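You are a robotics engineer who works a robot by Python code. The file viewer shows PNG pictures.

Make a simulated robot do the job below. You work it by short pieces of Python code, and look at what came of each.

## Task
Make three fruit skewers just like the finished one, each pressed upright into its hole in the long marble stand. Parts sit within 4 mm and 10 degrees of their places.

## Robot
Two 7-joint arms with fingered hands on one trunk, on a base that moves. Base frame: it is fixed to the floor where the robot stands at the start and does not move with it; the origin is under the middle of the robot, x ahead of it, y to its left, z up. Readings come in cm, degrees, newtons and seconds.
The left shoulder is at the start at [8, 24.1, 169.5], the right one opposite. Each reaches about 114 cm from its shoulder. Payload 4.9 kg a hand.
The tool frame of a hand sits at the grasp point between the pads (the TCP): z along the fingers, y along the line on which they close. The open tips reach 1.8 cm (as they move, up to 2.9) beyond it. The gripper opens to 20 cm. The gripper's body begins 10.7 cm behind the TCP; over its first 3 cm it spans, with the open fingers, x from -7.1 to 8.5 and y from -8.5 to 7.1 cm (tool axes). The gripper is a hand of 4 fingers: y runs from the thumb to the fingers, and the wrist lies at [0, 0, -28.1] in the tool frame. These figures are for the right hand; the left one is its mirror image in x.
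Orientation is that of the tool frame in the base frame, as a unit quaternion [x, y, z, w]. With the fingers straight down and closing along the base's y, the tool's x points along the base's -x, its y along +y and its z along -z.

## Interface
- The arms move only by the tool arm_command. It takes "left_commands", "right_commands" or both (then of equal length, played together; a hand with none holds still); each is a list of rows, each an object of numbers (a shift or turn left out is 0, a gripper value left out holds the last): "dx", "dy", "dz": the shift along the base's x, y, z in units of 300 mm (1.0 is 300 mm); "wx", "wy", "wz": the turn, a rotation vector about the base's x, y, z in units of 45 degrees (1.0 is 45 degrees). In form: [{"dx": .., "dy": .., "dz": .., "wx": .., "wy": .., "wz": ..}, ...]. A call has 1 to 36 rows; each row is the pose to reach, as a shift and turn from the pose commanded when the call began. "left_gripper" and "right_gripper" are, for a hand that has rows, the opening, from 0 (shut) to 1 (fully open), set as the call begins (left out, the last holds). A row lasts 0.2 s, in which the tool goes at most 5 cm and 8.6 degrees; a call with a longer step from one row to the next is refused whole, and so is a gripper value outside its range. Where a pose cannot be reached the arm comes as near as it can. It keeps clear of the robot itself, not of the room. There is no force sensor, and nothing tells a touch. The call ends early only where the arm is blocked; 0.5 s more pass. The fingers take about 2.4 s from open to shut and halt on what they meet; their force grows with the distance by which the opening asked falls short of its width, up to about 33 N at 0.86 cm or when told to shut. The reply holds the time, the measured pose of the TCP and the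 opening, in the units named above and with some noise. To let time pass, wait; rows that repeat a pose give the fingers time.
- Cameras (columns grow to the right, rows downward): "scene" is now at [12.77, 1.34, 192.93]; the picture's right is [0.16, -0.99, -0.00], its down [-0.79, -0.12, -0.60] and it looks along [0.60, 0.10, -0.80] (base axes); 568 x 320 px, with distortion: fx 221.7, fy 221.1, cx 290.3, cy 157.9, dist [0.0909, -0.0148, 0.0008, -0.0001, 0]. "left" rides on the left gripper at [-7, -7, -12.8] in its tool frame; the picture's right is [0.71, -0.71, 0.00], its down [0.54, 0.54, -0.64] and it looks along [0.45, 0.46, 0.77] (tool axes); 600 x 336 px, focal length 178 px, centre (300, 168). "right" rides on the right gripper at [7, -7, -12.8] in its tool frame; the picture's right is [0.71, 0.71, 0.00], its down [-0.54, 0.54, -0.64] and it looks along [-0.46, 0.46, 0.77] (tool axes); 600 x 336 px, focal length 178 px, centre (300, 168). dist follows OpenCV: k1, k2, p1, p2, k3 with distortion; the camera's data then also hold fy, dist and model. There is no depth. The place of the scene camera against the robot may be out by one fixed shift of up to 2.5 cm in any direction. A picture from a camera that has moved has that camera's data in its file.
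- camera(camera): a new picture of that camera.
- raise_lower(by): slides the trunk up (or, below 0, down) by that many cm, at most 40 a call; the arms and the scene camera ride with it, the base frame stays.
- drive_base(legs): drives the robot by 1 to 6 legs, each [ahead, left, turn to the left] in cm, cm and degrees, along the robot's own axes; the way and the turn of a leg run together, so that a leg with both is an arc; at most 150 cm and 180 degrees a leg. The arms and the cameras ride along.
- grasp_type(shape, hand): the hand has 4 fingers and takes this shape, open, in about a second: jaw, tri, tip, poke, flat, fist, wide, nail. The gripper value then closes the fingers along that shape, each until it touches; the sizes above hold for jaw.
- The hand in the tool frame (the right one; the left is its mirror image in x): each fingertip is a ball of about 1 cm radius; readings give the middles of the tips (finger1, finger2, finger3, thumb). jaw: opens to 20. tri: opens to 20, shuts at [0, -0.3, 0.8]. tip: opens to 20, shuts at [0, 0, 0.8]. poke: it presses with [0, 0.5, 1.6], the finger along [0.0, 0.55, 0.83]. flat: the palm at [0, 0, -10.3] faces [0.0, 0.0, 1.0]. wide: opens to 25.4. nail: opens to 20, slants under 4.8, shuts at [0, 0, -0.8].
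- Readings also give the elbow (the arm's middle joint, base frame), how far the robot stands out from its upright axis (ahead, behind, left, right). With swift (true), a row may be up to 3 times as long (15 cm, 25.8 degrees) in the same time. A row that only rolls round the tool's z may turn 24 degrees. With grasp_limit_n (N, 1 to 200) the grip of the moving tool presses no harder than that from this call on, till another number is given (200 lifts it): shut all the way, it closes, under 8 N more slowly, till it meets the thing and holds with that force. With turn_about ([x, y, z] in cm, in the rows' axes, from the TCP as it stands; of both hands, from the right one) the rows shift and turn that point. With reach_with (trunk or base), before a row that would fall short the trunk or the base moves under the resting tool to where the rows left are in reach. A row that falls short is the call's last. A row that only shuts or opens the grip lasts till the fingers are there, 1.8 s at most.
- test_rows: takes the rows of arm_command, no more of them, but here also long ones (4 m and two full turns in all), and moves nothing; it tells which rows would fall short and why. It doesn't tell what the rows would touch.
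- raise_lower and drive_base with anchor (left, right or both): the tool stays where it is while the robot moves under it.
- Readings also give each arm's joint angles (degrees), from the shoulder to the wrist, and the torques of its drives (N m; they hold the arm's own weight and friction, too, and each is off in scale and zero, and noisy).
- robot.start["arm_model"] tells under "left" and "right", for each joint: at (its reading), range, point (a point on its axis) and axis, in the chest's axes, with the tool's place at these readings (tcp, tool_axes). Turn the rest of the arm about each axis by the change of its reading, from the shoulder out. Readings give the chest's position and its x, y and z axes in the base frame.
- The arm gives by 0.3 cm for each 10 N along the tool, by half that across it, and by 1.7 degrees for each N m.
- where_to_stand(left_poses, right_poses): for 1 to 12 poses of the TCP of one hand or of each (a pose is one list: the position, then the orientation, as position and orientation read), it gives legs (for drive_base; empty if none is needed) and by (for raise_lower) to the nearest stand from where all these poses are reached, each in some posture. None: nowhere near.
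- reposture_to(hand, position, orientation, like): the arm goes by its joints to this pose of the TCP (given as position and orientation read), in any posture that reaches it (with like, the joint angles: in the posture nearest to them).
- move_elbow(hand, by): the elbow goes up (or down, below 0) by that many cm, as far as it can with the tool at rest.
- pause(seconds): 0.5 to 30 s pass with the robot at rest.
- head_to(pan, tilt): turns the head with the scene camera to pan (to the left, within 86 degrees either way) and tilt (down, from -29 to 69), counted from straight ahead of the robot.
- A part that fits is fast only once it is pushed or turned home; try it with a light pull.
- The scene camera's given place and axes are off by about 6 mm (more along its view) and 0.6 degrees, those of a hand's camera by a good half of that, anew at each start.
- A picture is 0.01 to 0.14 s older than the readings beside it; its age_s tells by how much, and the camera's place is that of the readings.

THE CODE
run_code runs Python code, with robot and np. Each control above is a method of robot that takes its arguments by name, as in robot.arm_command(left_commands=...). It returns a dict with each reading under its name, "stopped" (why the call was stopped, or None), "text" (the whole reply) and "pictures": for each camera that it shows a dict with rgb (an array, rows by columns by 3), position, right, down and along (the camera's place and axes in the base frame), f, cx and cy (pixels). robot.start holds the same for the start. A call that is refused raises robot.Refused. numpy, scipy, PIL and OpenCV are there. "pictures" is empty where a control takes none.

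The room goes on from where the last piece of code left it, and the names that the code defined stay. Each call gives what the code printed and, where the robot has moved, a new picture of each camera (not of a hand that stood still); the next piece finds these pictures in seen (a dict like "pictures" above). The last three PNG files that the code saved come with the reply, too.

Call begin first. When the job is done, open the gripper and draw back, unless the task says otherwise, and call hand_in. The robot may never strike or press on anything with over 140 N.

Request:
begin()

```text
The code runs in /workdir/runs/start0.
t: 0.0
left_position: [34.64, 21.09, 111.03]
left_orientation: [0.0, 1.0, 0.0, -0.001]
left_width: 19.98
left_shape: jaw
left_fingertips: [[-10.98, 0.05, 0.8], [-0.04, 11.0, 0.83], [11.01, -0.07, 0.82], [0.03, -10.97, 0.78]]
left_joint angles: [4.8, -22.4, -8.1, 135.8, -3.3, -113.4, 91.3]
left_joint torques: [-0.01, 2.13, -0.72, 12.23, 0.12, 0.05, -0.06]
left_elbow: [-5.04, 22.6, 126.5]
right_position: [70.88, -21.14, 117.03]
right_orientation: [0.0, 1.0, 0.0, 0.0]
right_width: 20.01
right_shape: jaw
right_fingertips: [[10.9, -0.08, 0.8], [-0.02, 10.92, 0.87], [-10.91, 0.0, 0.79], [0.0, -10.94, 0.77]]
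right_joint angles: [40.8, 46.3, -72.2, 89.3, 44.7, -102.2, -53.8]
right_joint torques: [-0.7, 31.89, 11.06, 10.2, -0.23, -0.41, -0.11]
right_elbow: [35.6, -43.03, 139.51]
trunk travel left (down, up): [-71.2, 12.8]
robot x, y, heading: [0.17, 0.05, -0.1]
stands out: [82.9, 30.0, 33.3, 52.1]
chest position: [0.49, -0.24, 169.54]
chest axes: [[1.0, 0.0, -0.003], [0.0, 1.0, 0.0006], [0.003, -0.0006, 1.0]]
head pan, tilt: [9.0, 52.7]
at 0 s; pictures: scene, right, left
```

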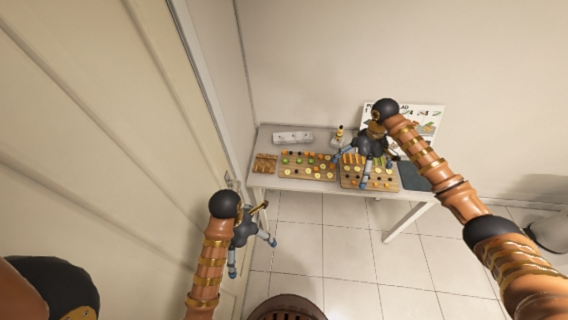

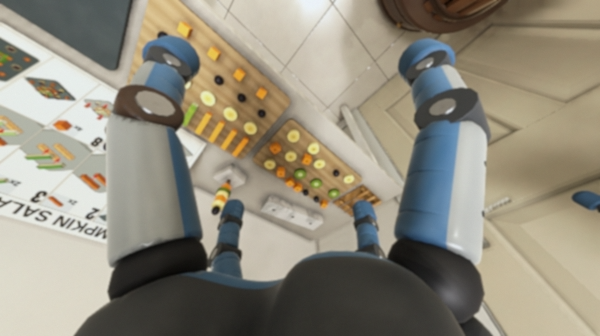

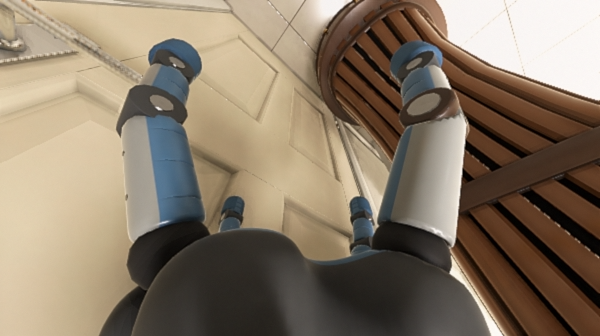

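```python
import cv2, numpy as np
from PIL import Image
print(robot.start.keys())
for k,v in robot.start['pictures'].items():
    print(k,{a:(b if a!='rgb' else b.shape) for a,b in v.items()})
print(robot.start['arm_model'])
def save(img,name,box=None,s=3):
    if box is not None:
        img=img[box[1]:box[3],box[0]:box[2]]
    Image.fromarray(img).resize((img.shape[1]*s,img.shape[0]*s),Image.BICUBIC).save(name)
save(robot.start['pictures']['scene']['rgb'],'a.png',(230,80,470,220),6)
save(robot.start['pictures']['right']['rgb'],'b.png',(100,0,400,260),4)
```

```text
dict_keys(['stopped', 'text', 't', 'left_position', 'left_orientation', 'left_width', 'left_shape', 'left_fingertips', 'left_joint angles', 'left_joint torques', 'left_elbow', 'right_position', 'right_orientation', 'right_width', 'right_shape', 'right_fingertips', 'right_joint angles', 'right_joint torques', 'right_elbow', 'trunk travel left (down, up)', 'robot x, y, heading', 'stands out', 'chest position', 'chest axes', 'head pan, tilt', 'pictures', 'arm_model'])
scene {'position': array([ 12.77,   1.34, 192.93]), 'right': array([ 0.1567, -0.9877, -0.0011]), 'down': array([-0.7877, -0.1243, -0.6034]), 'along': array([ 0.5959,  0.0954, -0.7974]), 'f': 221.7, 'cx': 290.3, 'cy': 157.9, 'fy': 221.1, 'dist': array([ 0.0909, -0.0148,  0.0008, -0.0001,  0.    ]), 'model': 'radial', 'age_s': 0.093, 'rgb': (320, 568, 3)}
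right {'position': array([ 63.93, -27.96, 129.93]), 'right': array([-0.7065,  0.7077,  0.0014]), 'down': array([0.5435, 0.5411, 0.6417]), 'along': array([ 0.4534,  0.4541, -0.7669]), 'f': 177.6, 'cx': 300.0, 'cy': 168.0, 'age_s': 0.096, 'rgb': (336, 600, 3)}
left {'position': array([ 41.69,  14.2 , 123.88]), 'right': array([-0.7069, -0.7073, -0.    ]), 'down': array([-0.5418,  0.5413,  0.643 ]), 'along': array([-0.4548,  0.4545, -0.7659]), 'f': 177.6, 'cx': 300.0, 'cy': 168.0, 'age_s': 0.092, 'rgb': (336, 600, 3)}
{'left': {'at': [4.81, -22.39, -8.06, 135.77, -3.35, -113.44, 91.31], 'range': [[-107.0, 107.0], [-66.0, 124.0], [-147.0, 147.0], [2.0, 147.0], [-164.0, 164.0], [-115.0, 115.0], [-172.0, 172.0]], 'point': [[7.46, 24.21, 11.05], [7.5, 24.2, 0.02], [2.44, 23.76, -12.4], [-5.52, 22.48, -42.93], [8.23, 21.93, -41.4], [33.92, 21.34, -30.11], [33.95, 21.34, -37.11]], 'axis': [[-0.003, 0.0006, 1.0], [0.0838, -0.9965, 0.0009], [0.3767, 0.0325, 0.9257], [-0.0465, -0.9975, 0.0539], [-0.9153, 0.0209, -0.4022], [-0.023, -0.9997, 0.0005], [-0.0048, 0.0006, 1.0]], 'slides': [False, False, False, False, False, False, False], 'tcp': [34.05, 21.32, -58.18], 'tool_axes': [[-1.0, 0.0001, -0.0048], [0.0001, 1.0, -0.0006], [0.0048, -0.0006, -1.0]]}, 'right': {'at': [40.83, 46.27, -72.24, 89.33, 44.71, -102.17, -53.8], 'range': [[-107.0, 107.0], [-66.0, 124.0], [-147.0, 147.0], [2.0, 147.0], [-164.0, 164.0], [-115.0, 115.0], [-172.0, 172.0]], 'point': [[7.46, -23.98, 11.08], [7.5, -23.99, 0.05], [14.86, -30.33, -9.2], [35.28, -42.72, -29.85], [47.92, -37.08, -29.89], [70.04, -20.88, -23.87], [70.07, -20.88, -30.87]], 'axis': [[0.003, -0.0006, -1.0], [-0.6538, -0.7567, -0.0015], [0.5489, -0.4729, -0.6893], [0.2966, -0.6608, 0.6895], [0.7879, 0.5773, 0.2143], [0.5905, -0.807, 0.0033],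 [0.0049, -0.0005, -1.0]], 'slides': [False, False, False, False, False, False, False], 'tcp': [70.17, -20.89, -51.94], 'tool_axes': [[-1.0, 0.0001, -0.0049], [0.0001, 1.0, -0.0005], [0.0049, -0.0005, -1.0]]}}
at 0 s; pictures: a.png, b.png
```

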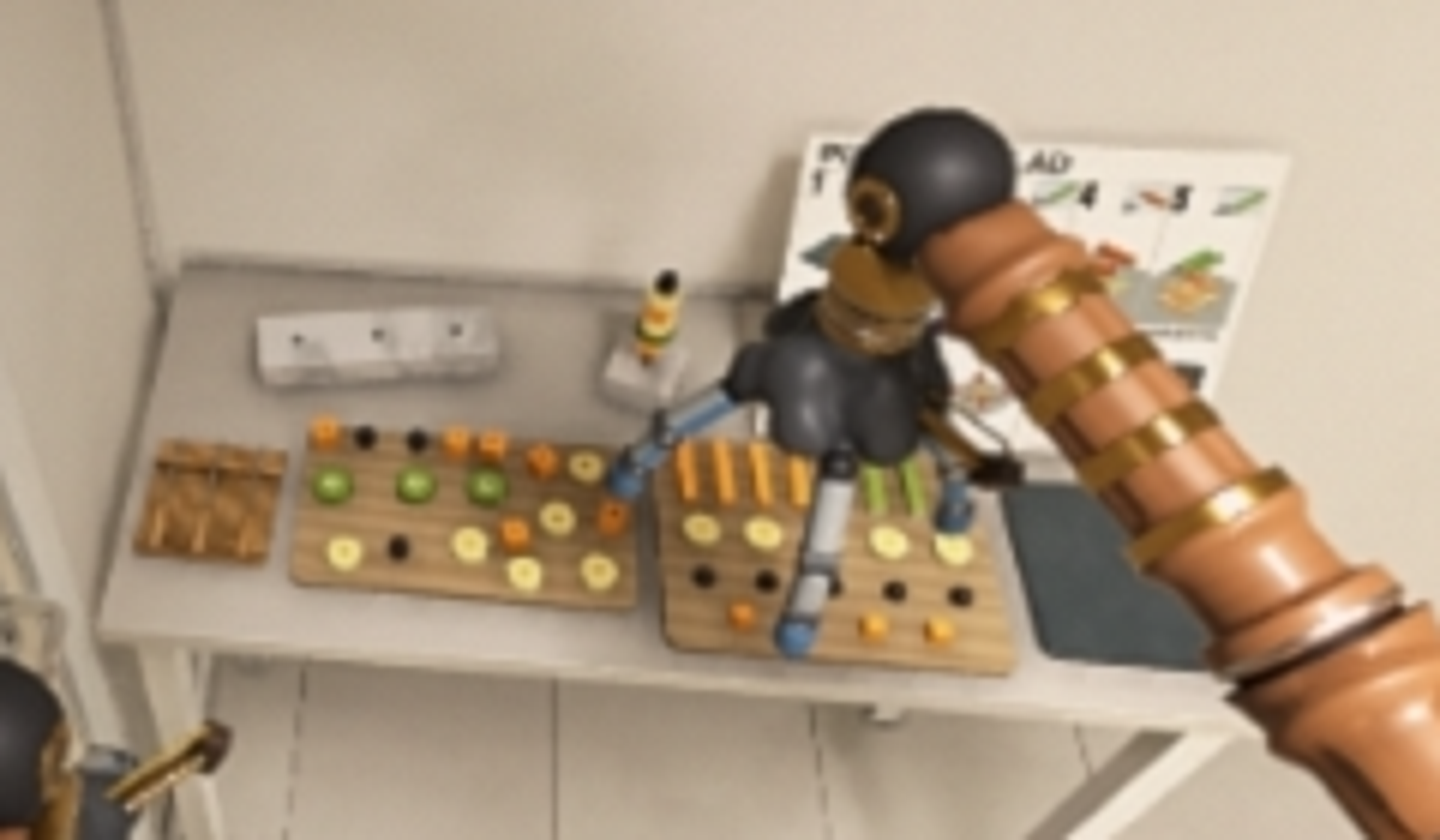

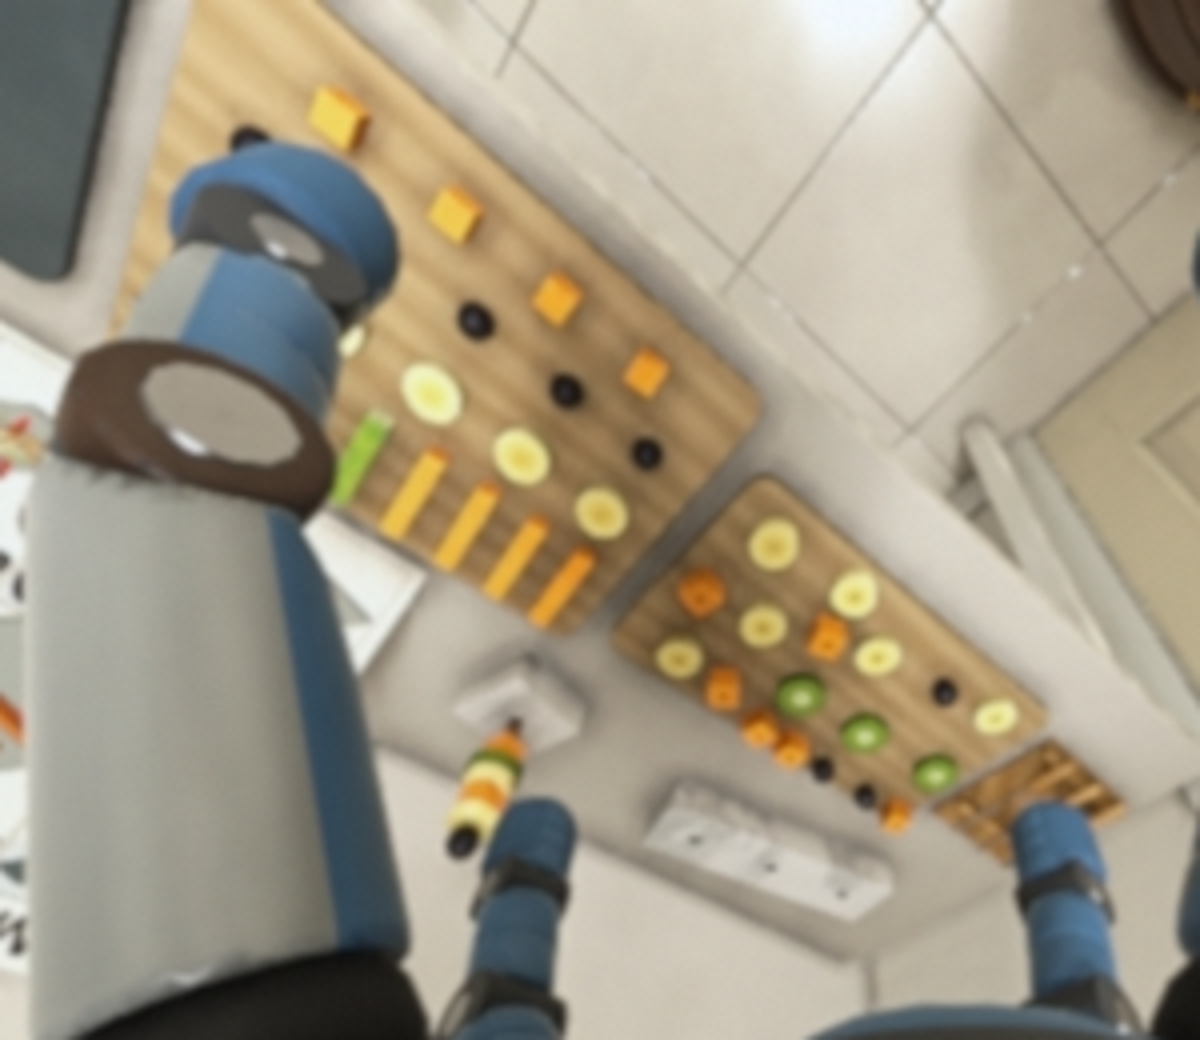

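```python
from scipy.spatial.transform import Rotation as R
def ray(p,u,v):
    if 'dist' in p and p.get('dist') is not None:
        K=np.array([[p['f'],0,p['cx']],[0,p.get('fy',p['f']),p['cy']],[0,0,1]])
        x,y=cv2.undistortPoints(np.array([[[u,v]]],float),K,np.array(p['dist'],float))[0,0]
    else:
        x=(u-p['cx'])/p['f'];y=(v-p['cy'])/p['f']
    d=p['right']*x+p['down']*y+p['along']
    return np.array(p['position'],float),d/np.linalg.norm(d)
def onz(p,u,v,z):
    o,d=ray(p,u,v);return o+d*(z-o[2])/d[2]
def tri(obs):
    A=np.zeros((3,3));b=np.zeros(3);rs=[]
    for p,u,v in obs:
        o,d=ray(p,u,v);M=np.eye(3)-np.outer(d,d);A+=M;b+=M@o;rs.append((o,M))
    X=np.linalg.solve(A,b)
    return X,[round(float(np.linalg.norm(M@(X-o))),2) for o,M in rs]
def proj(p,X):
    X=np.atleast_2d(np.array(X,float))-p['position']
    c=np.stack([X@p['right'],X@p['down'],X@p['along']],1)
    x=c[:,0]/c[:,2];y=c[:,1]/c[:,2]
    if p.get('dist') is not None:
        k1,k2,p1,p2,k3=p['dist'];r2=x*x+y*y;f=1+k1*r2+k2*r2*r2+k3*r2**3
        x,y=x*f+2*p1*x*y+p2*(r2+2*x*x),y*f+p1*(r2+2*y*y)+2*p2*x*y
    return np.stack([p['cx']+p['f']*x,p['cy']+p.get('fy',p['f'])*y],1).squeeze()
np.set_printoptions(precision=2,suppress=True,linewidth=160)
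S=robot.start['pictures']['scene'];Rr=robot.start['pictures']['right']
def sa(x,y):return (S,230+x/6-.5,80+y/6-.5)
def rb(x,y):return (Rr,100+x/4-.5,y/4-.5)
for n,a,b in [('holeL',(297,340),(843,892)),('holeM',(378,334),(768,866)),('holeR',(457,330),(696,839)),('kiwi1',(333,483),(935,773)),('ban',(599,570),(773,545)),('ban2',(344,552),(996,716)),('top',(667,280),(462,842)),('base',(647,362),(514,725)),('oliv',(703,577),(646,453))]:
    print(n,tri([sa(*a),rb(*b)]))
```

```text
holeL (array([110.01,  24.46,  84.82]), [0.15, 0.15])
holeM (array([113.12,  15.91,  84.01]), [0.09, 0.09])
holeR (array([115.03,   7.32,  84.  ]), [0.13, 0.13])
kiwi1 (array([91.36, 17.19, 84.12]), [0.51, 0.51])
ban (array([ 84.96, -10.29,  83.61]), [0.93, 0.93])
ban2 (array([82.64, 14.51, 84.88]), [0.61, 0.61])
top (array([115.76, -14.02,  94.85]), [0.37, 0.37])
base (array([116.26, -14.07,  81.32]), [0.11, 0.11])
oliv (array([ 87.04, -20.77,  81.47]), [1.15, 1.15])
at 0 s; pictures: none, as the robot has not moved
```

```python
for n,a in [('tabFL',(100,630)),('tabBL',(183,264)),('tabF',(1200,712)),('tabB',(760,296)),('rackFL',(137,552)),('rackFR',(265,560)),('rackBL',(162,441)),('rackBR',(287,452))]:
    print(n,onz(*sa(*a),79))
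save(S['rgb'],'a.png',(130,60,400,320),4)
```

```text
tabFL [74.44 37.53 79.  ]
tabBL [125.57  41.68  79.  ]
tabF [ 82.4  -64.96  79.  ]
tabB [130.77 -27.06  79.  ]
rackFL [83.91 36.36 79.  ]
rackFR [84.96 23.23 79.  ]
rackBL [98.45 37.44 79.  ]
rackBR [99.07 23.7  79.  ]
at 0 s; pictures: a.png
```

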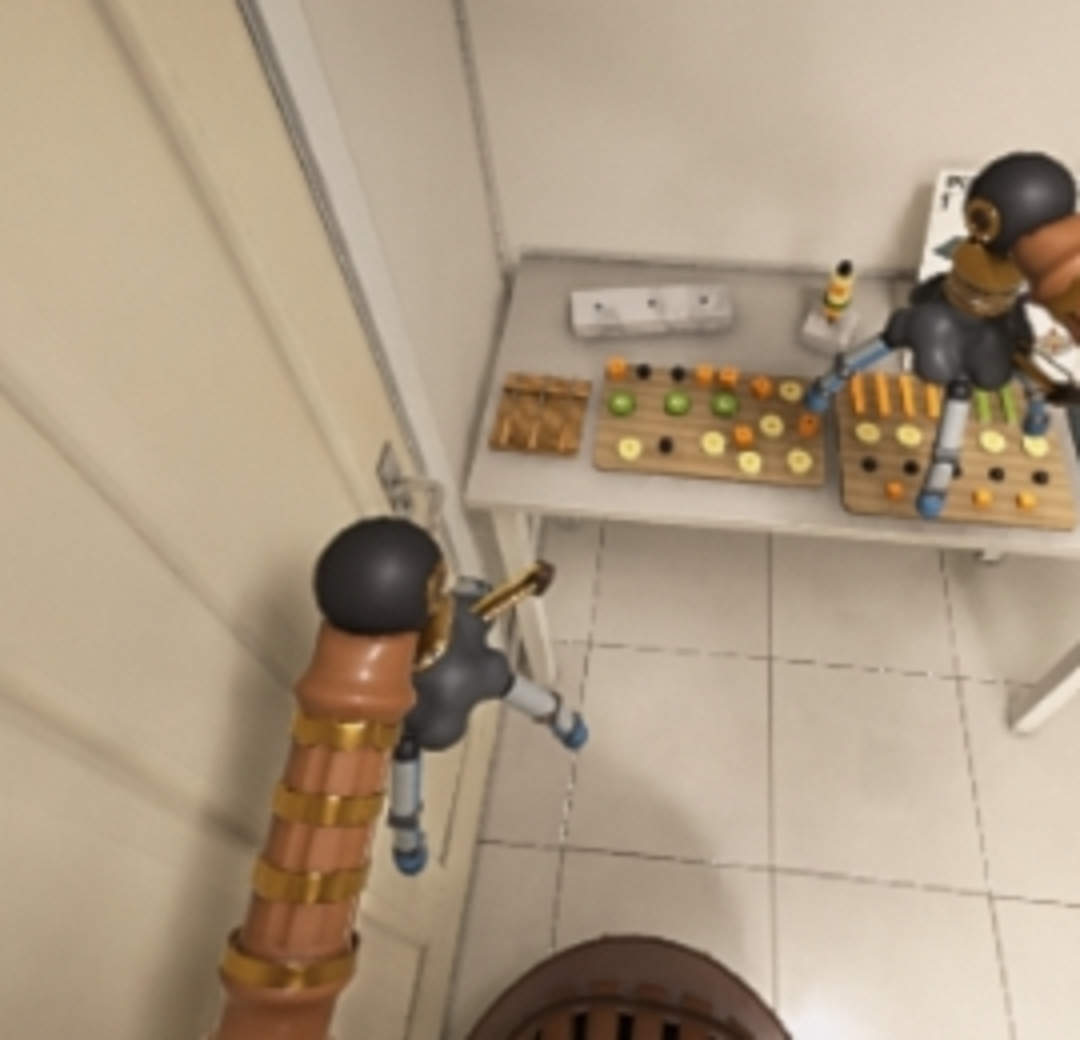

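```python
def sb(x,y):return (S,130+x/4-.5,60+y/4-.5)
for n,a,z in [('door',(443,1035),0),('door',(490,800),0),('door',(515,680),0),('base',(630,935),10),('base',(630,935),30),('tile',(770,655),0),('tile',(775,868),0),('tile',(592,645),0),('tile',(565,848),0),('leg',(1022,733),0),('handle',(440,487),100)]:
    print(n,onz(*sb(*a),z))
L=robot.start['pictures']['left']
save(L['rgb'],'b.png',None,2)
```

```text
door [15.26 36.65  0.  ]
door [51.58 38.63  0.  ]
door [75.38 39.67  0.  ]
base [32.75  7.02 10.  ]
base [30.57  6.4  30.  ]
tile [ 89.54 -14.67   0.  ]
tile [ 48.67 -18.18   0.  ]
tile [85.52 24.66  0.  ]
tile [45.58 22.05  0.  ]
leg [ 81.98 -66.86   0.  ]
handle [ 64.34  34.53 100.  ]
at 0 s; pictures: b.png
```

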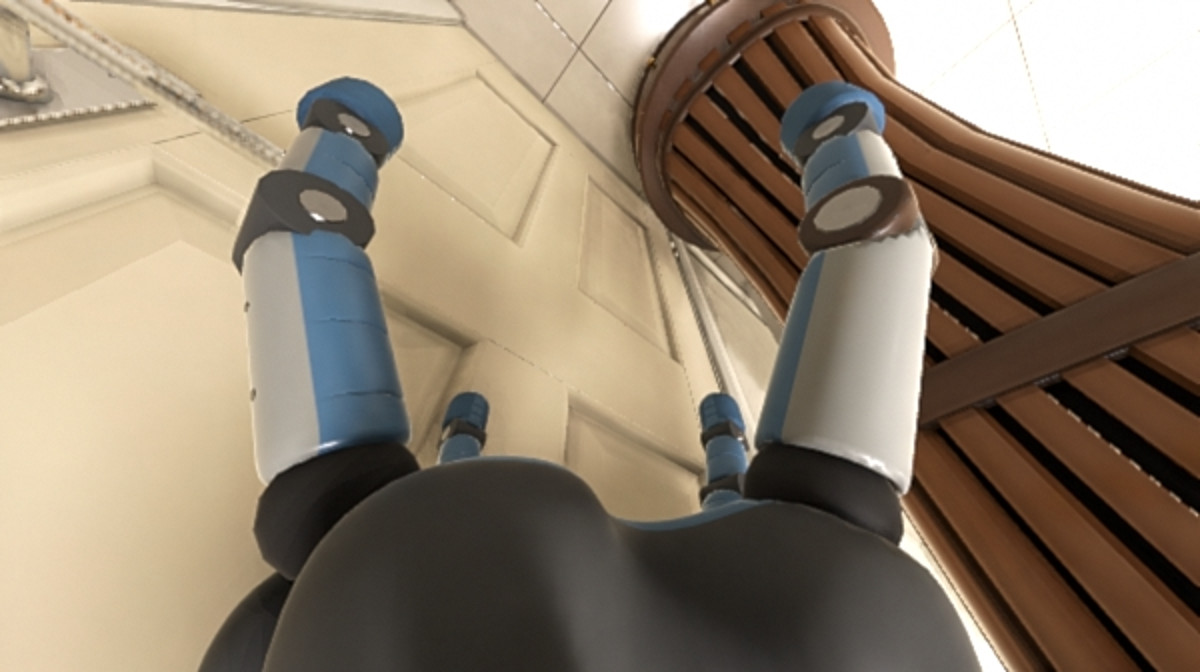

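```python
import time
st=dict(robot.start)
def upd(r):
    global st
    for k,v in r.items():
        if k!='pictures': st[k]=v
    if r.get('stopped'): print('STOPPED:',r['stopped'])
    return r
def pose(h): return np.array(st[h+'_position'],float),R.from_quat(st[h+'_orientation'])
cmd={h:pose(h) for h in('left','right')}
def sync():
    for h in('left','right'): cmd[h]=pose(h)
def mkrows(p0,r0,way,step=4.0,astep=7.5):
    rows=[];pa,ra=p0,r0
    for p,r in way:
        p=np.array(p,float);rv=(r*ra.inv()).as_rotvec()
        n=max(1,int(np.ceil(max(np.linalg.norm(p-pa)/step,np.degrees(np.linalg.norm(rv))/astep)-1e-6)))
        for i in range(1,n+1):
            rows.append((pa+(p-pa)*i/n,R.from_rotvec(rv*i/n)*ra))
        pa,ra=p,r
    return rows
def enc(p0,r0,rows):
    out=[]
    for p,r in rows:
        d=(p-p0)/30;w=(r*r0.inv()).as_rotvec()/(np.pi/4)
        out.append(dict(dx=float(d[0]),dy=float(d[1]),dz=float(d[2]),wx=float(w[0]),wy=float(w[1]),wz=float(w[2])))
    return out
def show(h):
    p,r=pose(h);cp,cr=cmd[h]
    print(h,'t',st['t'],'p',p,'err',p-cp,'aerr',np.degrees((r*cr.inv()).as_rotvec()),'w',st[h+'_width'],'elb',st[h+'_elbow'],'q',st[h+'_joint angles'])
def path(h,way,grip=None,step=4.0,astep=7.5,hold=0,quiet=False,**kw):
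    rows=mkrows(*cmd[h],way,step,astep)
    rows+= [rows[-1]]*hold
    r=None
    while rows:
        ch,rows=rows[:22 if len(rows)>36 else 36],rows[22 if len(rows)>36 else 36:]
        a={h+'_commands':enc(*cmd[h],ch)}
        if grip is not None:a[h+'_gripper']=float(grip)
        r=upd(robot.arm_command(**a,**kw))
        cmd[h]=ch[-1]
        if r.get('stopped'):
            print(r['text'][:600]);show(h);cmd[h]=pose(h);return r
    if not quiet: show(h)
    return r
def go(h,p=None,r=None,**kw):
    return path(h,[(cmd[h][0] if p is None else p,cmd[h][1] if r is None else r)],**kw)
def rel(h,d,**kw): return go(h,cmd[h][0]+np.array(d,float),**kw)
def test(h,way,step=20,astep=30):
    rows=mkrows(*cmd[h],way,step,astep)
    r=robot.test_rows(**{h+'_commands':enc(*cmd[h],rows)});print(r['text']);return r
DOWN=R.from_quat([0,1,0,0])
def down(yaw): return R.from_euler('z',yaw,degrees=True)*DOWN
def cam(c):
    r=upd(robot.camera(camera=c));return r['pictures'][c]
r=go('left',[40,10,118],grip=0.3)
print(r['text'])
r=go('right',[52,-24,120])
```

```text
STOPPED: stopped in row 1 (left hand): the arm was blocked; the commanded pose is now the measured one
t: 1.6
left_position: [34.83, 21.33, 110.95]
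left_orientation: [0.0, 1.0, 0.001, -0.001]
left_width: 19.98
left_shape: jaw
left_fingertips: [[-10.98, 0.05, 0.8], [-0.04, 11.0, 0.83], [11.01, -0.07, 0.82], [0.03, -10.97, 0.78]]
left_joint angles: [-12.9, -22.0, 5.2, 135.6, 2.1, -113.6, 98.9]
left_joint torques: [-0.52, 2.02, 0.23, 12.76, 0.02, 0.08, -0.02]
left_elbow: [-4.53, 27.23, 126.64]
right_position: [70.91, -21.09, 117.02]
right_orientation: [0.0, 1.0, 0.001, 0.0]
right_width: 20.01
right_shape: jaw
right_fingertips: [[10.9, -0.08, 0.8], [-0.02, 10.92, 0.87], [-10.91, 0.0, 0.79], [0.0, -
left t 1.6 p [ 34.83  21.33 110.95] err [-5.17 11.33 -7.05] aerr [ 0.11  0.   -0.  ] w 19.98 elb [-4.53, 27.23, 126.64] q [-12.9, -22.0, 5.2, 135.6, 2.1, -113.6, 98.9]
t: 1.6
left_position: [34.83, 21.33, 110.95]
left_orientation: [0.0, 1.0, 0.001, -0.001]
left_width: 19.98
left_shape: jaw
left_fingertips: [[-10.98, 0.05, 0.8], [-0.04, 11.0, 0.83], [11.01, -0.07, 0.82], [0.03, -10.97, 0.78]]
left_joint angles: [-12.9, -22.0, 5.2, 135.6, 2.1, -113.6, 98.9]
left_joint torques: [-0.52, 2.02, 0.23, 12.76, 0.02, 0.08, -0.02]
left_elbow: [-4.53, 27.23, 126.64]
right_position: [70.91, -21.09, 117.02]
right_orientation: [0.0, 1.0, 0.001, 0.0]
right_width: 20.01
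right_shape: jaw
right_fingertips: [[10.9, -0.08, 0.8], [-0.02, 10.92, 0.87], [-10.91, 0.0, 0.79], [0.0, -10.94, 0.77]]
right_joint angles: [40.8, 46.3, -72.2, 89.2, 44.8, -102.2, -53.8]
right_joint torques: [0.06, 31.03, 11.3, 10.34, -0.33, -0.53, -0.1]
right_elbow: [35.6, -43.03, 139.51]
left joints allow a turn about the tool's z of: [330.0, -80.0]
trunk travel left (down, up): [-71.2, 12.8]
robot x, y, heading: [0.17, 0.06, -0.1]
stands out: [82.9, 30.0, 33.4, 52.1]
chest position: [0.51, -0.23, 169.54]
chest axes: [[1.0, 0.0001, -0.0031], [-0.0001, 1.0, 0.0006], [0.0031, -0.0006, 1.0]]
head pan, tilt: [9.0, 52.7]
stopped in row 1 (left hand): the arm was blocked; the commanded pose is now the measured one
right t 3.6 p [ 51.88 -23.93 119.86] err [-0.12  0.07 -0.14] aerr [0.11 0.   0.  ] w 20.01 elb [26.11, -56.12, 143.85] q [66.9, 56.3, -101.8, 122.8, 55.5, -99.0, -33.4]
at 4 s; pictures: scene, right
```

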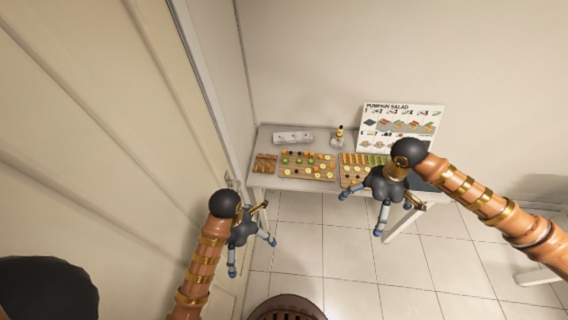

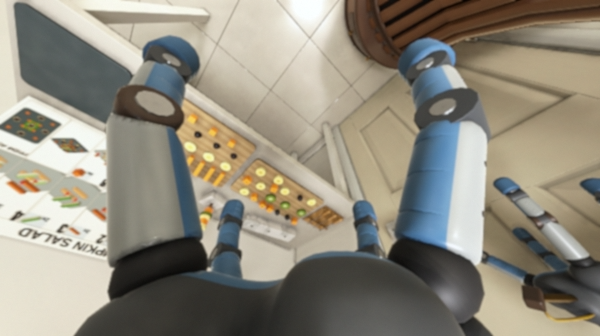

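```python
r=upd(robot.drive_base(legs=[[0,-25,0]]));print(r['text']);sync()
```

```text
t: 6.2
left_position: [34.86, -4.29, 111.09]
left_orientation: [0.004, 1.0, 0.002, -0.001]
left_width: 19.98
left_shape: jaw
left_fingertips: [[-10.98, 0.05, 0.8], [-0.04, 11.0, 0.83], [11.01, -0.07, 0.82], [0.03, -10.97, 0.78]]
left_joint angles: [-12.9, -21.9, 5.1, 135.6, 2.0, -113.7, 99.0]
left_joint torques: [-0.22, 2.89, 0.76, 11.71, 0.25, 0.09, -0.14]
left_elbow: [-4.35, 2.32, 126.36]
right_position: [51.7, -49.6, 119.8]
right_orientation: [0.003, 1.0, 0.002, 0.0]
right_width: 20.01
right_shape: jaw
right_fingertips: [[10.9, -0.08, 0.8], [-0.02, 10.92, 0.87], [-10.91, 0.0, 0.79], [0.0, -10.94, 0.77]]
right_joint angles: [66.8, 56.3, -101.8, 122.7, 55.5, -99.0, -33.4]
right_joint torques: [-1.49, 23.13, 12.11, 7.99, -0.25, -0.49, 0.01]
right_elbow: [25.65, -81.6, 144.07]
trunk travel left (down, up): [-71.2, 12.8]
robot x, y, heading: [-0.12, -24.81, -0.4]
stands out: [64.0, 30.0, 33.2, 65.3]
chest position: [0.27, -25.52, 169.39]
chest axes: [[1.0, -0.0069, -0.0023], [0.0069, 1.0, 0.0018], [0.0023, -0.0019, 1.0]]
head pan, tilt: [9.0, 52.7]
at 6 s; pictures: scene, right, left
```

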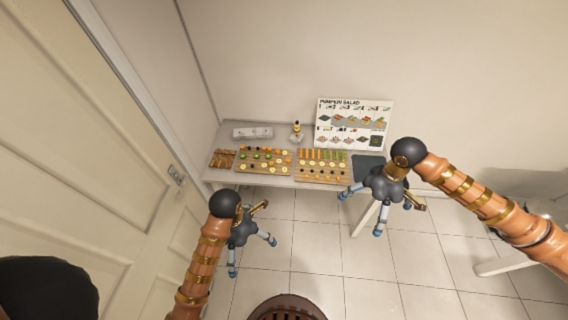

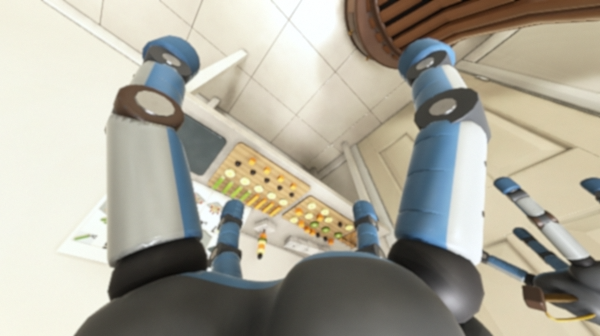

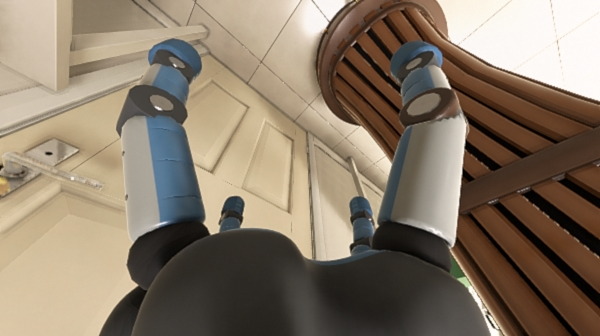

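```python
S1=seen['scene']
r=upd(robot.drive_base(legs=[[38,2,0],[0,0,18]]));print(r['text']);sync()
r=upd(robot.head_to(pan=12,tilt=55))
```

```text
t: 10.4
left_position: [64.57, 7.14, 110.98]
left_orientation: [-0.152, 0.988, 0.001, -0.001]
left_width: 19.98
left_shape: jaw
left_fingertips: [[-10.98, 0.05, 0.8], [-0.04, 11.0, 0.83], [11.01, -0.07, 0.82], [0.03, -10.97, 0.78]]
left_joint angles: [-12.9, -21.9, 5.1, 135.6, 2.0, -113.7, 99.0]
left_joint torques: [-0.68, 2.61, 0.25, 12.12, -0.01, -0.07, -0.07]
left_elbow: [25.5, 1.45, 126.29]
right_position: [94.49, -30.69, 119.7]
right_orientation: [-0.152, 0.988, 0.001, -0.001]
right_width: 20.01
right_shape: jaw
right_fingertips: [[10.9, -0.08, 0.8], [-0.02, 10.92, 0.87], [-10.91, 0.0, 0.79], [0.0, -10.94, 0.77]]
right_joint angles: [66.8, 56.3, -101.8, 122.7, 55.5, -99.0, -33.4]
right_joint torques: [0.12, 22.39, 12.13, 8.37, -0.27, -0.31, -0.18]
right_elbow: [79.45, -69.11, 143.79]
trunk travel left (down, up): [-71.2, 12.8]
robot x, y, heading: [37.65, -23.4, 17.5]
stands out: [64.0, 30.0, 33.3, 65.3]
chest position: [38.26, -23.51, 169.45]
chest axes: [[0.9537, 0.3006, -0.0025], [-0.3006, 0.9537, 0.0014], [0.0028, -0.0006, 1.0]]
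head pan, tilt: [9.0, 52.7]
at 11 s; pictures: scene, right, left
```

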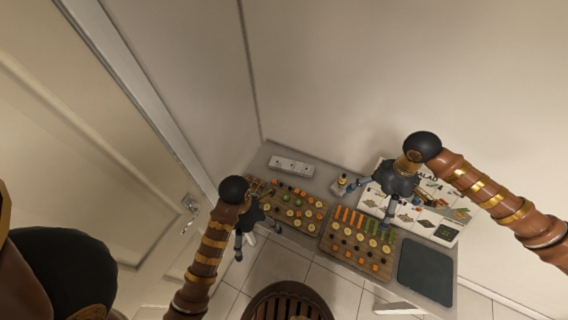

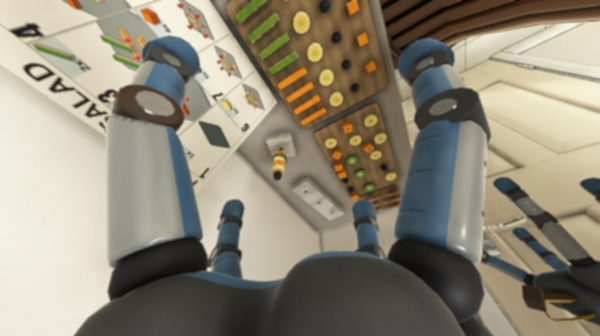

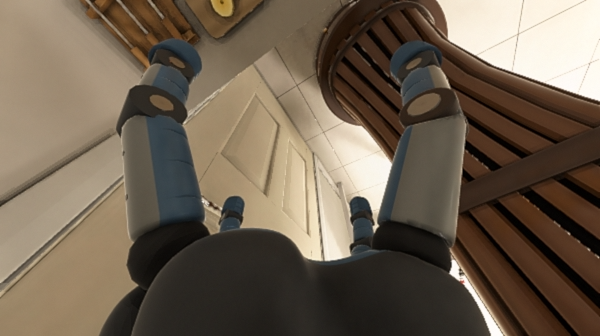

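```python
r=go('left',[72,7,111],down(-10))
if st['left_elbow'][1]<22: r=go('left',[78,7,110],down(-55))
if st['left_elbow'][1]<22: r=go('left',[84,7,108],down(-100))
```

```text
left t 13.7 p [ 71.7    7.19 111.15] err [-0.3   0.19  0.15] aerr [ 0.1  -0.12  0.24] w 19.98 elb [32.31, 8.79, 125.57] q [-51.8, -15.6, 36.0, 128.2, 9.9, -114.8, 83.8]
left t 15.5 p [ 77.91   7.18 109.95] err [-0.09  0.18 -0.05] aerr [-0.1   0.05 -0.03] w 19.98 elb [38.54, 5.54, 124.86] q [-58.3, -6.7, 44.9, 119.5, 5.3, -114.6, 33.2]
left t 17.3 p [ 83.91   7.25 108.02] err [-0.09  0.25  0.02] aerr [ 0.18  0.15 -0.14] w 19.98 elb [44.19, 0.82, 124.98] q [-56.2, 3.1, 47.0, 109.4, -2.6, -111.5, -19.3]
at 17 s; pictures: scene, left
```

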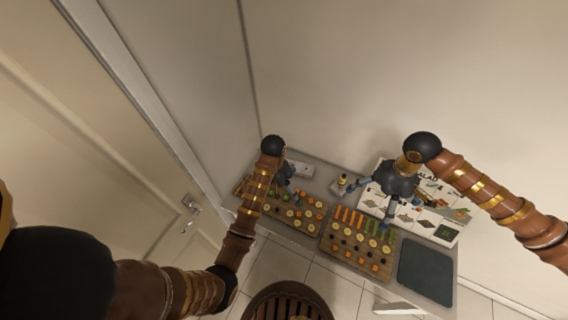

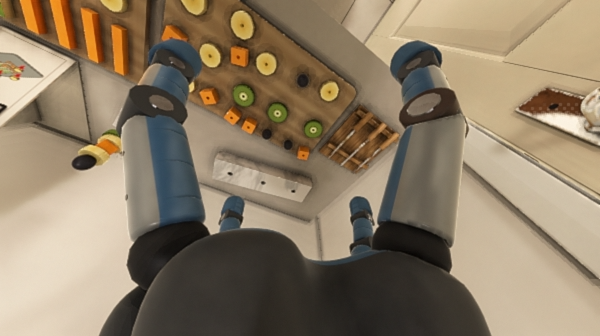

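```python
P={}
P['l1']=seen['left']
save(seen['left']['rgb'],'a.png',(170,0,420,220),5)
r=go('right',[85,-52,122])
def tilt(yaw,t,az=0):
    # lean tool z toward azimuth az by t degrees
    ax=np.array([np.sin(np.radians(az)),-np.cos(np.radians(az)),0])
    return R.from_rotvec(ax*np.radians(t))*down(yaw)
print(tilt(-135,30).apply([0,0,1]))
test('left',[([92,-5,106],tilt(-135,15)),([100,-13,97],tilt(-135,30))])
```

```text
right t 19.2 p [ 85.2 -51.7 122.2] err [0.2 0.3 0.2] aerr [0. 0. 0.] w 20.01 elb [59.36, -84.37, 151.22] q [103.0, 68.1, -113.7, 138.8, 58.2, -91.9, -50.1]
[ 0.5  -0.   -0.87]
every row is in reach
left fingertips at the last pose, as now bent (base frame): [[93.5, -20.6, 92.5], [107.0, -20.6, 100.3], [107.0, -5.1, 100.3], [93.5, -5.1, 92.6]]
at 19 s; pictures: scene, right, a.png
```

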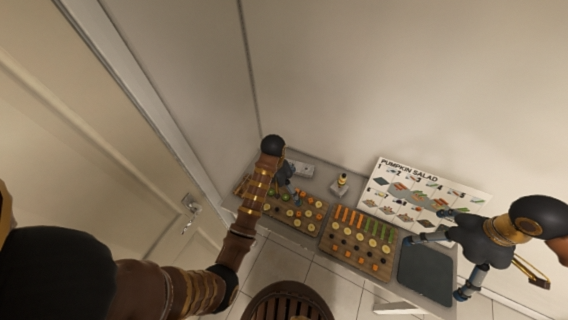

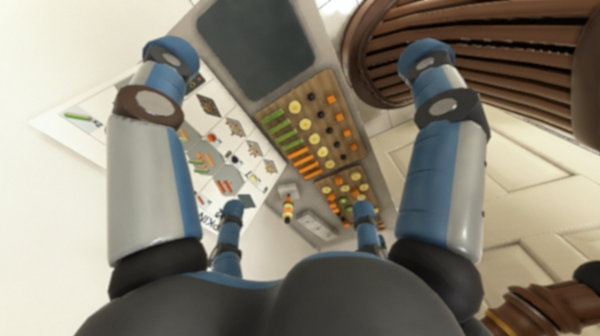

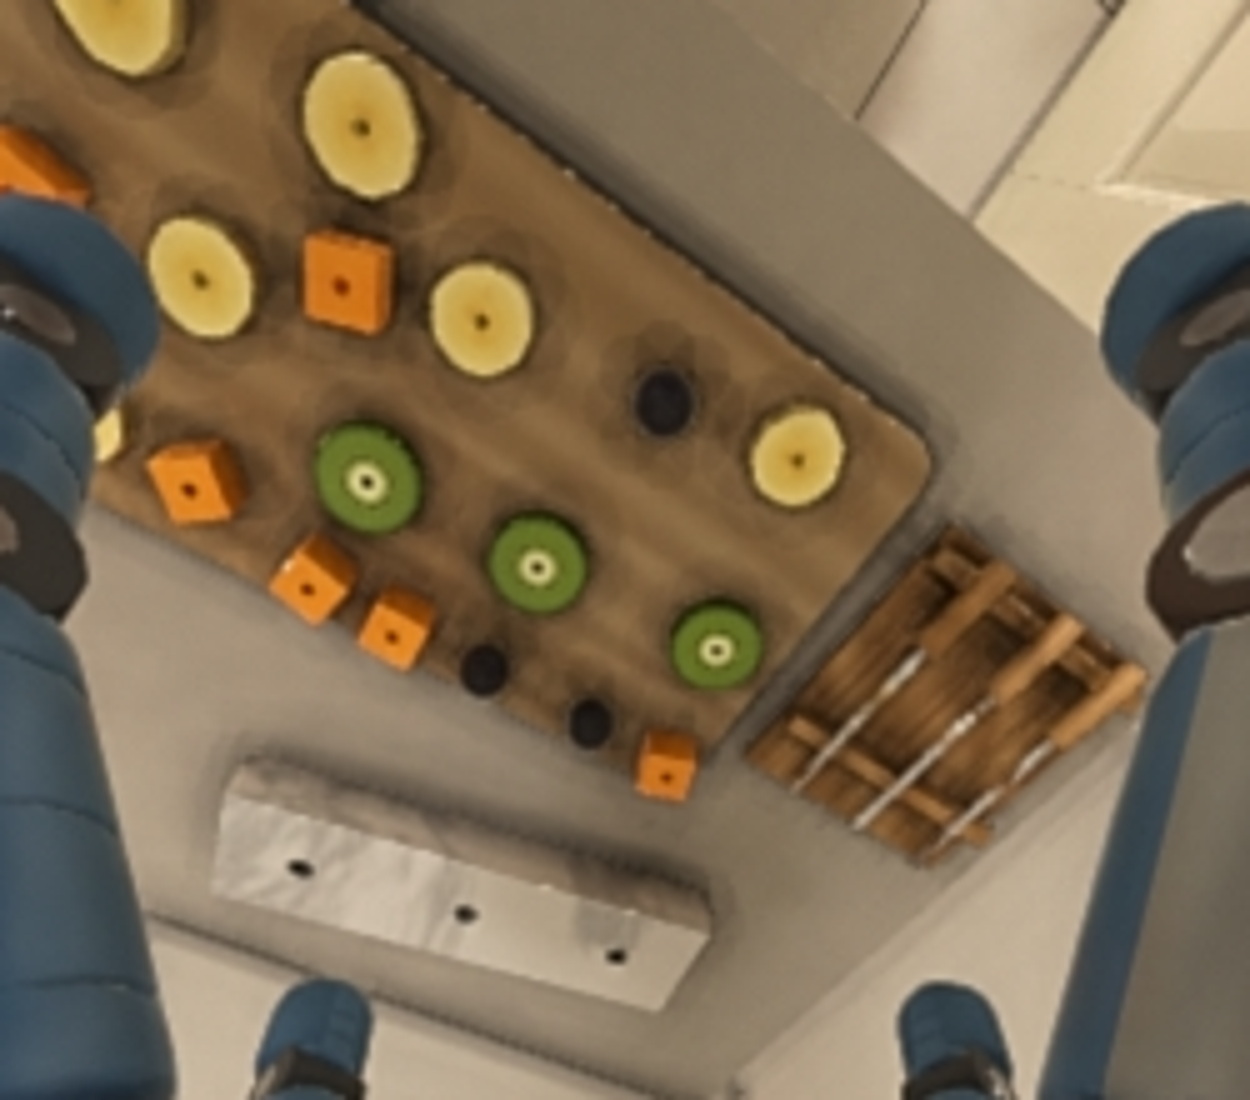

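```python
r=path('left',[([92,-5,106],tilt(-135,15)),([100,-13,98],tilt(-135,30))])
P['l2']=p=cam('left')
save(p['rgb'],'a.png',(220,40,380,240),6)
```

```text
left t 21.7 p [ 99.78 -12.69  98.01] err [-0.22  0.31  0.01] aerr [ 0.13  0.07 -0.06] w 19.98 elb [45.2, -3.12, 125.35] q [-71.3, 6.6, 41.1, 86.8, -11.4, -62.5, -30.7]
at 22 s; pictures: scene, left, a.png
```

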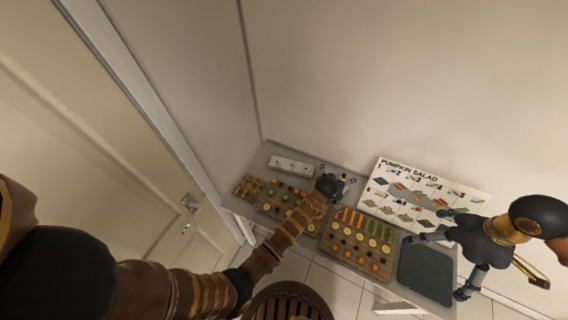

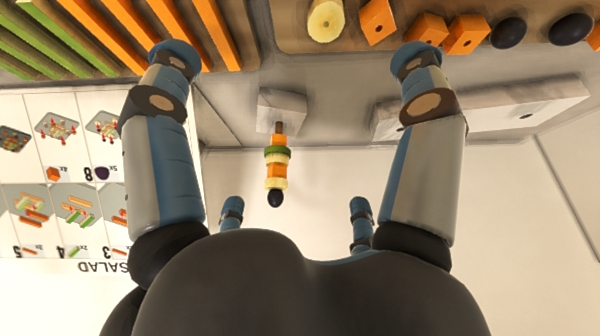

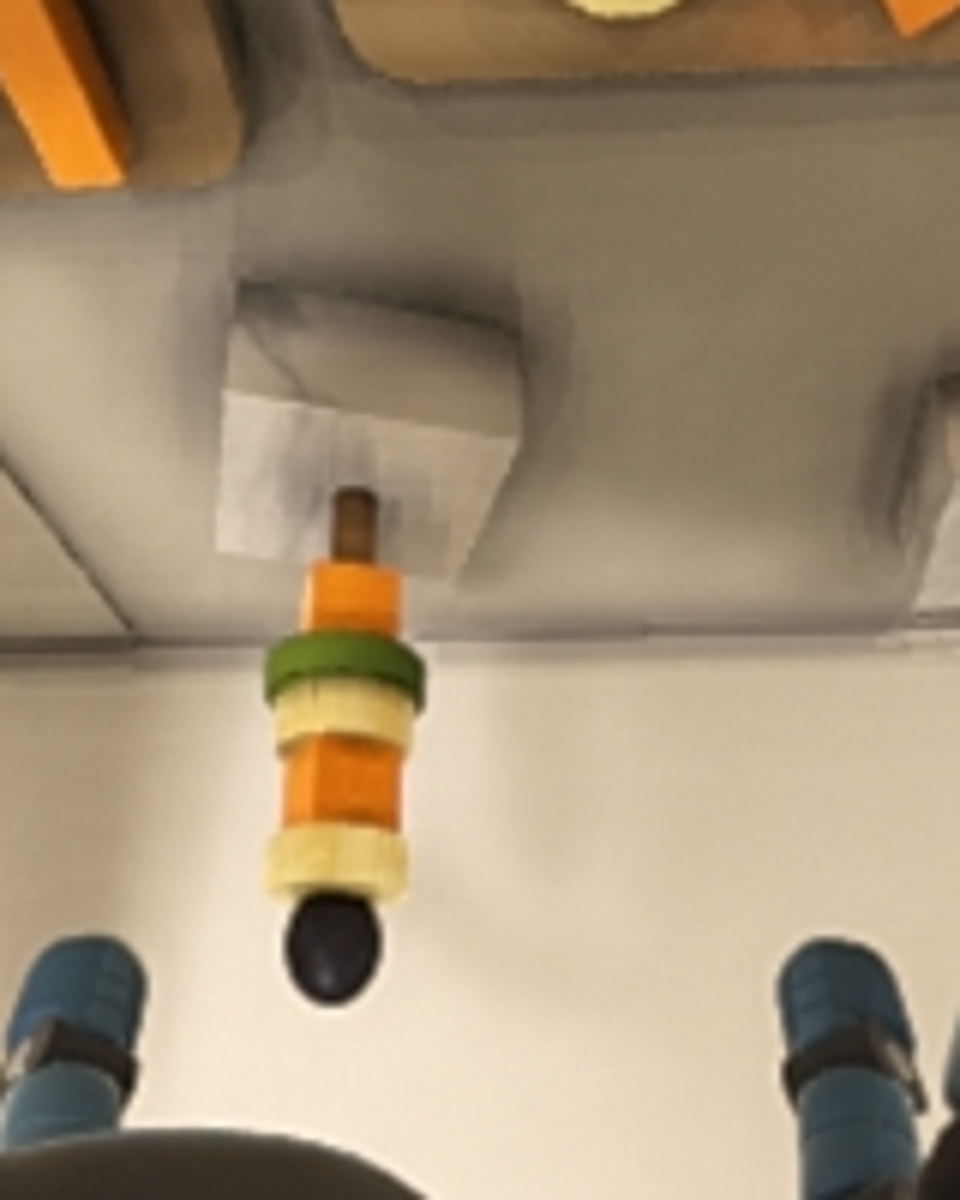

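```python
print(tri([(P['l2'],220+355/6-.5,40+497/6-.5),(P['l1'],130,143)]))
print(onz(P['l2'],220+355/6-.5,40+497/6-.5,82))
r=go('left',[105,-14,93],tilt(-135,40))
P['l3']=p=cam('left')
save(p['rgb'][::-1,::-1],'a.png',(220,60,380,290),6)
```

```text
(array([116.48, -17.86,  83.65]), [1.35, 1.35])
[116.72 -17.41  82.  ]
left t 22.6 p [104.92 -13.91  92.92] err [-0.08  0.09 -0.08] aerr [-0.31  0.9  -0.2 ] w 19.98 elb [47.67, -5.49, 126.17] q [-67.5, 11.4, 41.1, 70.9, -17.5, -41.1, -28.9]
at 23 s; pictures: scene, left, a.png
```

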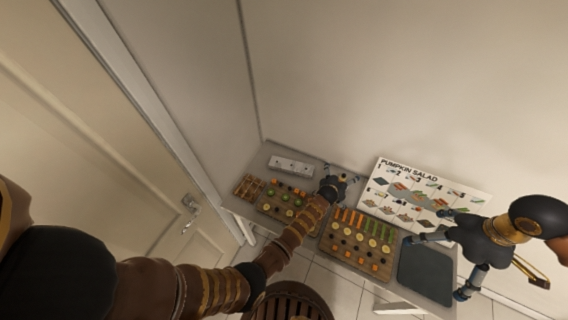

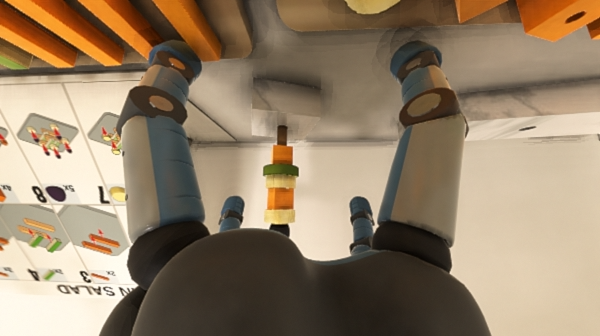

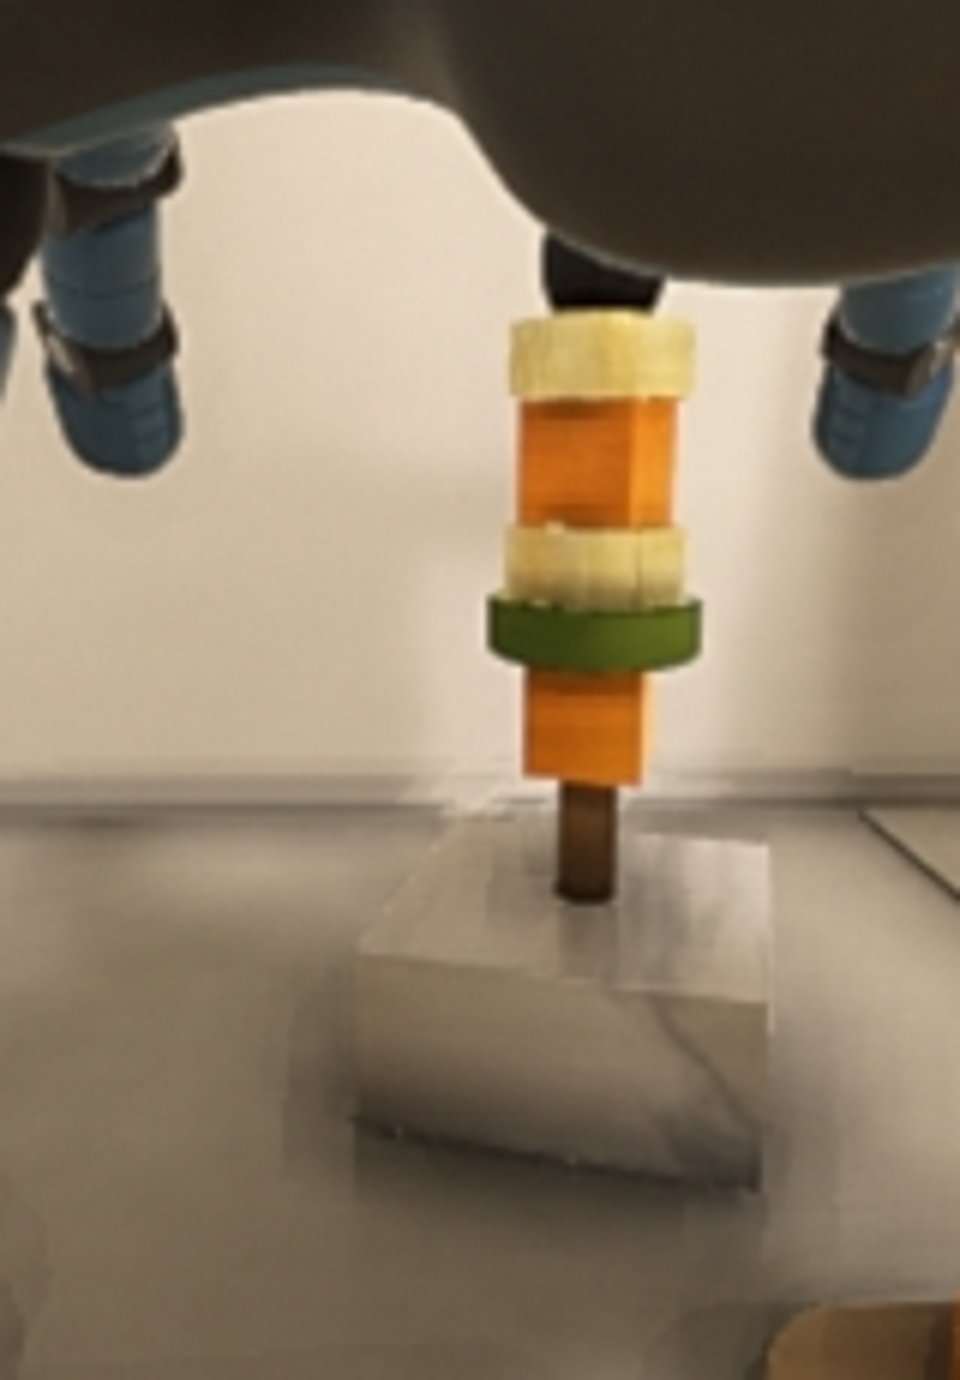

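```python
def f2(x,y):return (P['l2'],220+x/6-.5,40+y/6-.5)
def f3(x,y):return (P['l3'],599-(220+x/6-.5),335-(60+y/6-.5))
def f1(x,y):return (P['l1'],170+x/5-.5,y/5-.5)
print(P['l3']['position'],P['l2']['position'])
print('stand corner topFL',tri([f2(518,437),f3(358,953)]))
print('stand corner topFR',tri([f2(224,392),f3(770,1003)]))
print('stand corner botFR',tri([f2(238,285),f3(760,1188)]))
print('base',tri([f2(355,497),f3(586,893)]))
print('holeM',tri([(P['l2'],526,115.5),f1(465,913)]), 'R', )
print('cube',tri([(P['l2'],378,28),f1(190,490)]),tri([(P['l2'],467,43.5),f1(391,637)]))
r=go('left',[98,-6,103],tilt(-135,15))
P['l4']=p=cam('left')
save(p['rgb'],'a.png',None,3)
```

```text
[ 89.26 -13.86  96.63] [ 84.64 -12.83 104.13]
stand corner topFL (array([104.38, -12.1 ,  88.95]), [0.02, 0.02])
stand corner topFR (array([102.94, -18.17,  88.94]), [0.14, 0.14])
stand corner botFR (array([103.08, -18.18,  85.91]), [0.1, 0.1])
base (array([106.6 , -15.9 ,  88.98]), [0.07, 0.07])
holeM (array([100.95,  10.48,  93.37]), [1.1, 1.1]) R
cube (array([94.82, -6.01, 87.19]), [0.21, 0.21]) (array([95.91,  2.61, 87.56]), [0.23, 0.23])
left t 24.4 p [ 97.82  -5.9  102.82] err [-0.18  0.1  -0.18] aerr [ 0.14  0.   -0.18] w 19.97 elb [49.06, -5.09, 126.34] q [-62.8, 12.3, 44.0, 92.0, -8.8, -85.7, -44.9]
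at 24 s; pictures: scene, left, a.png
```

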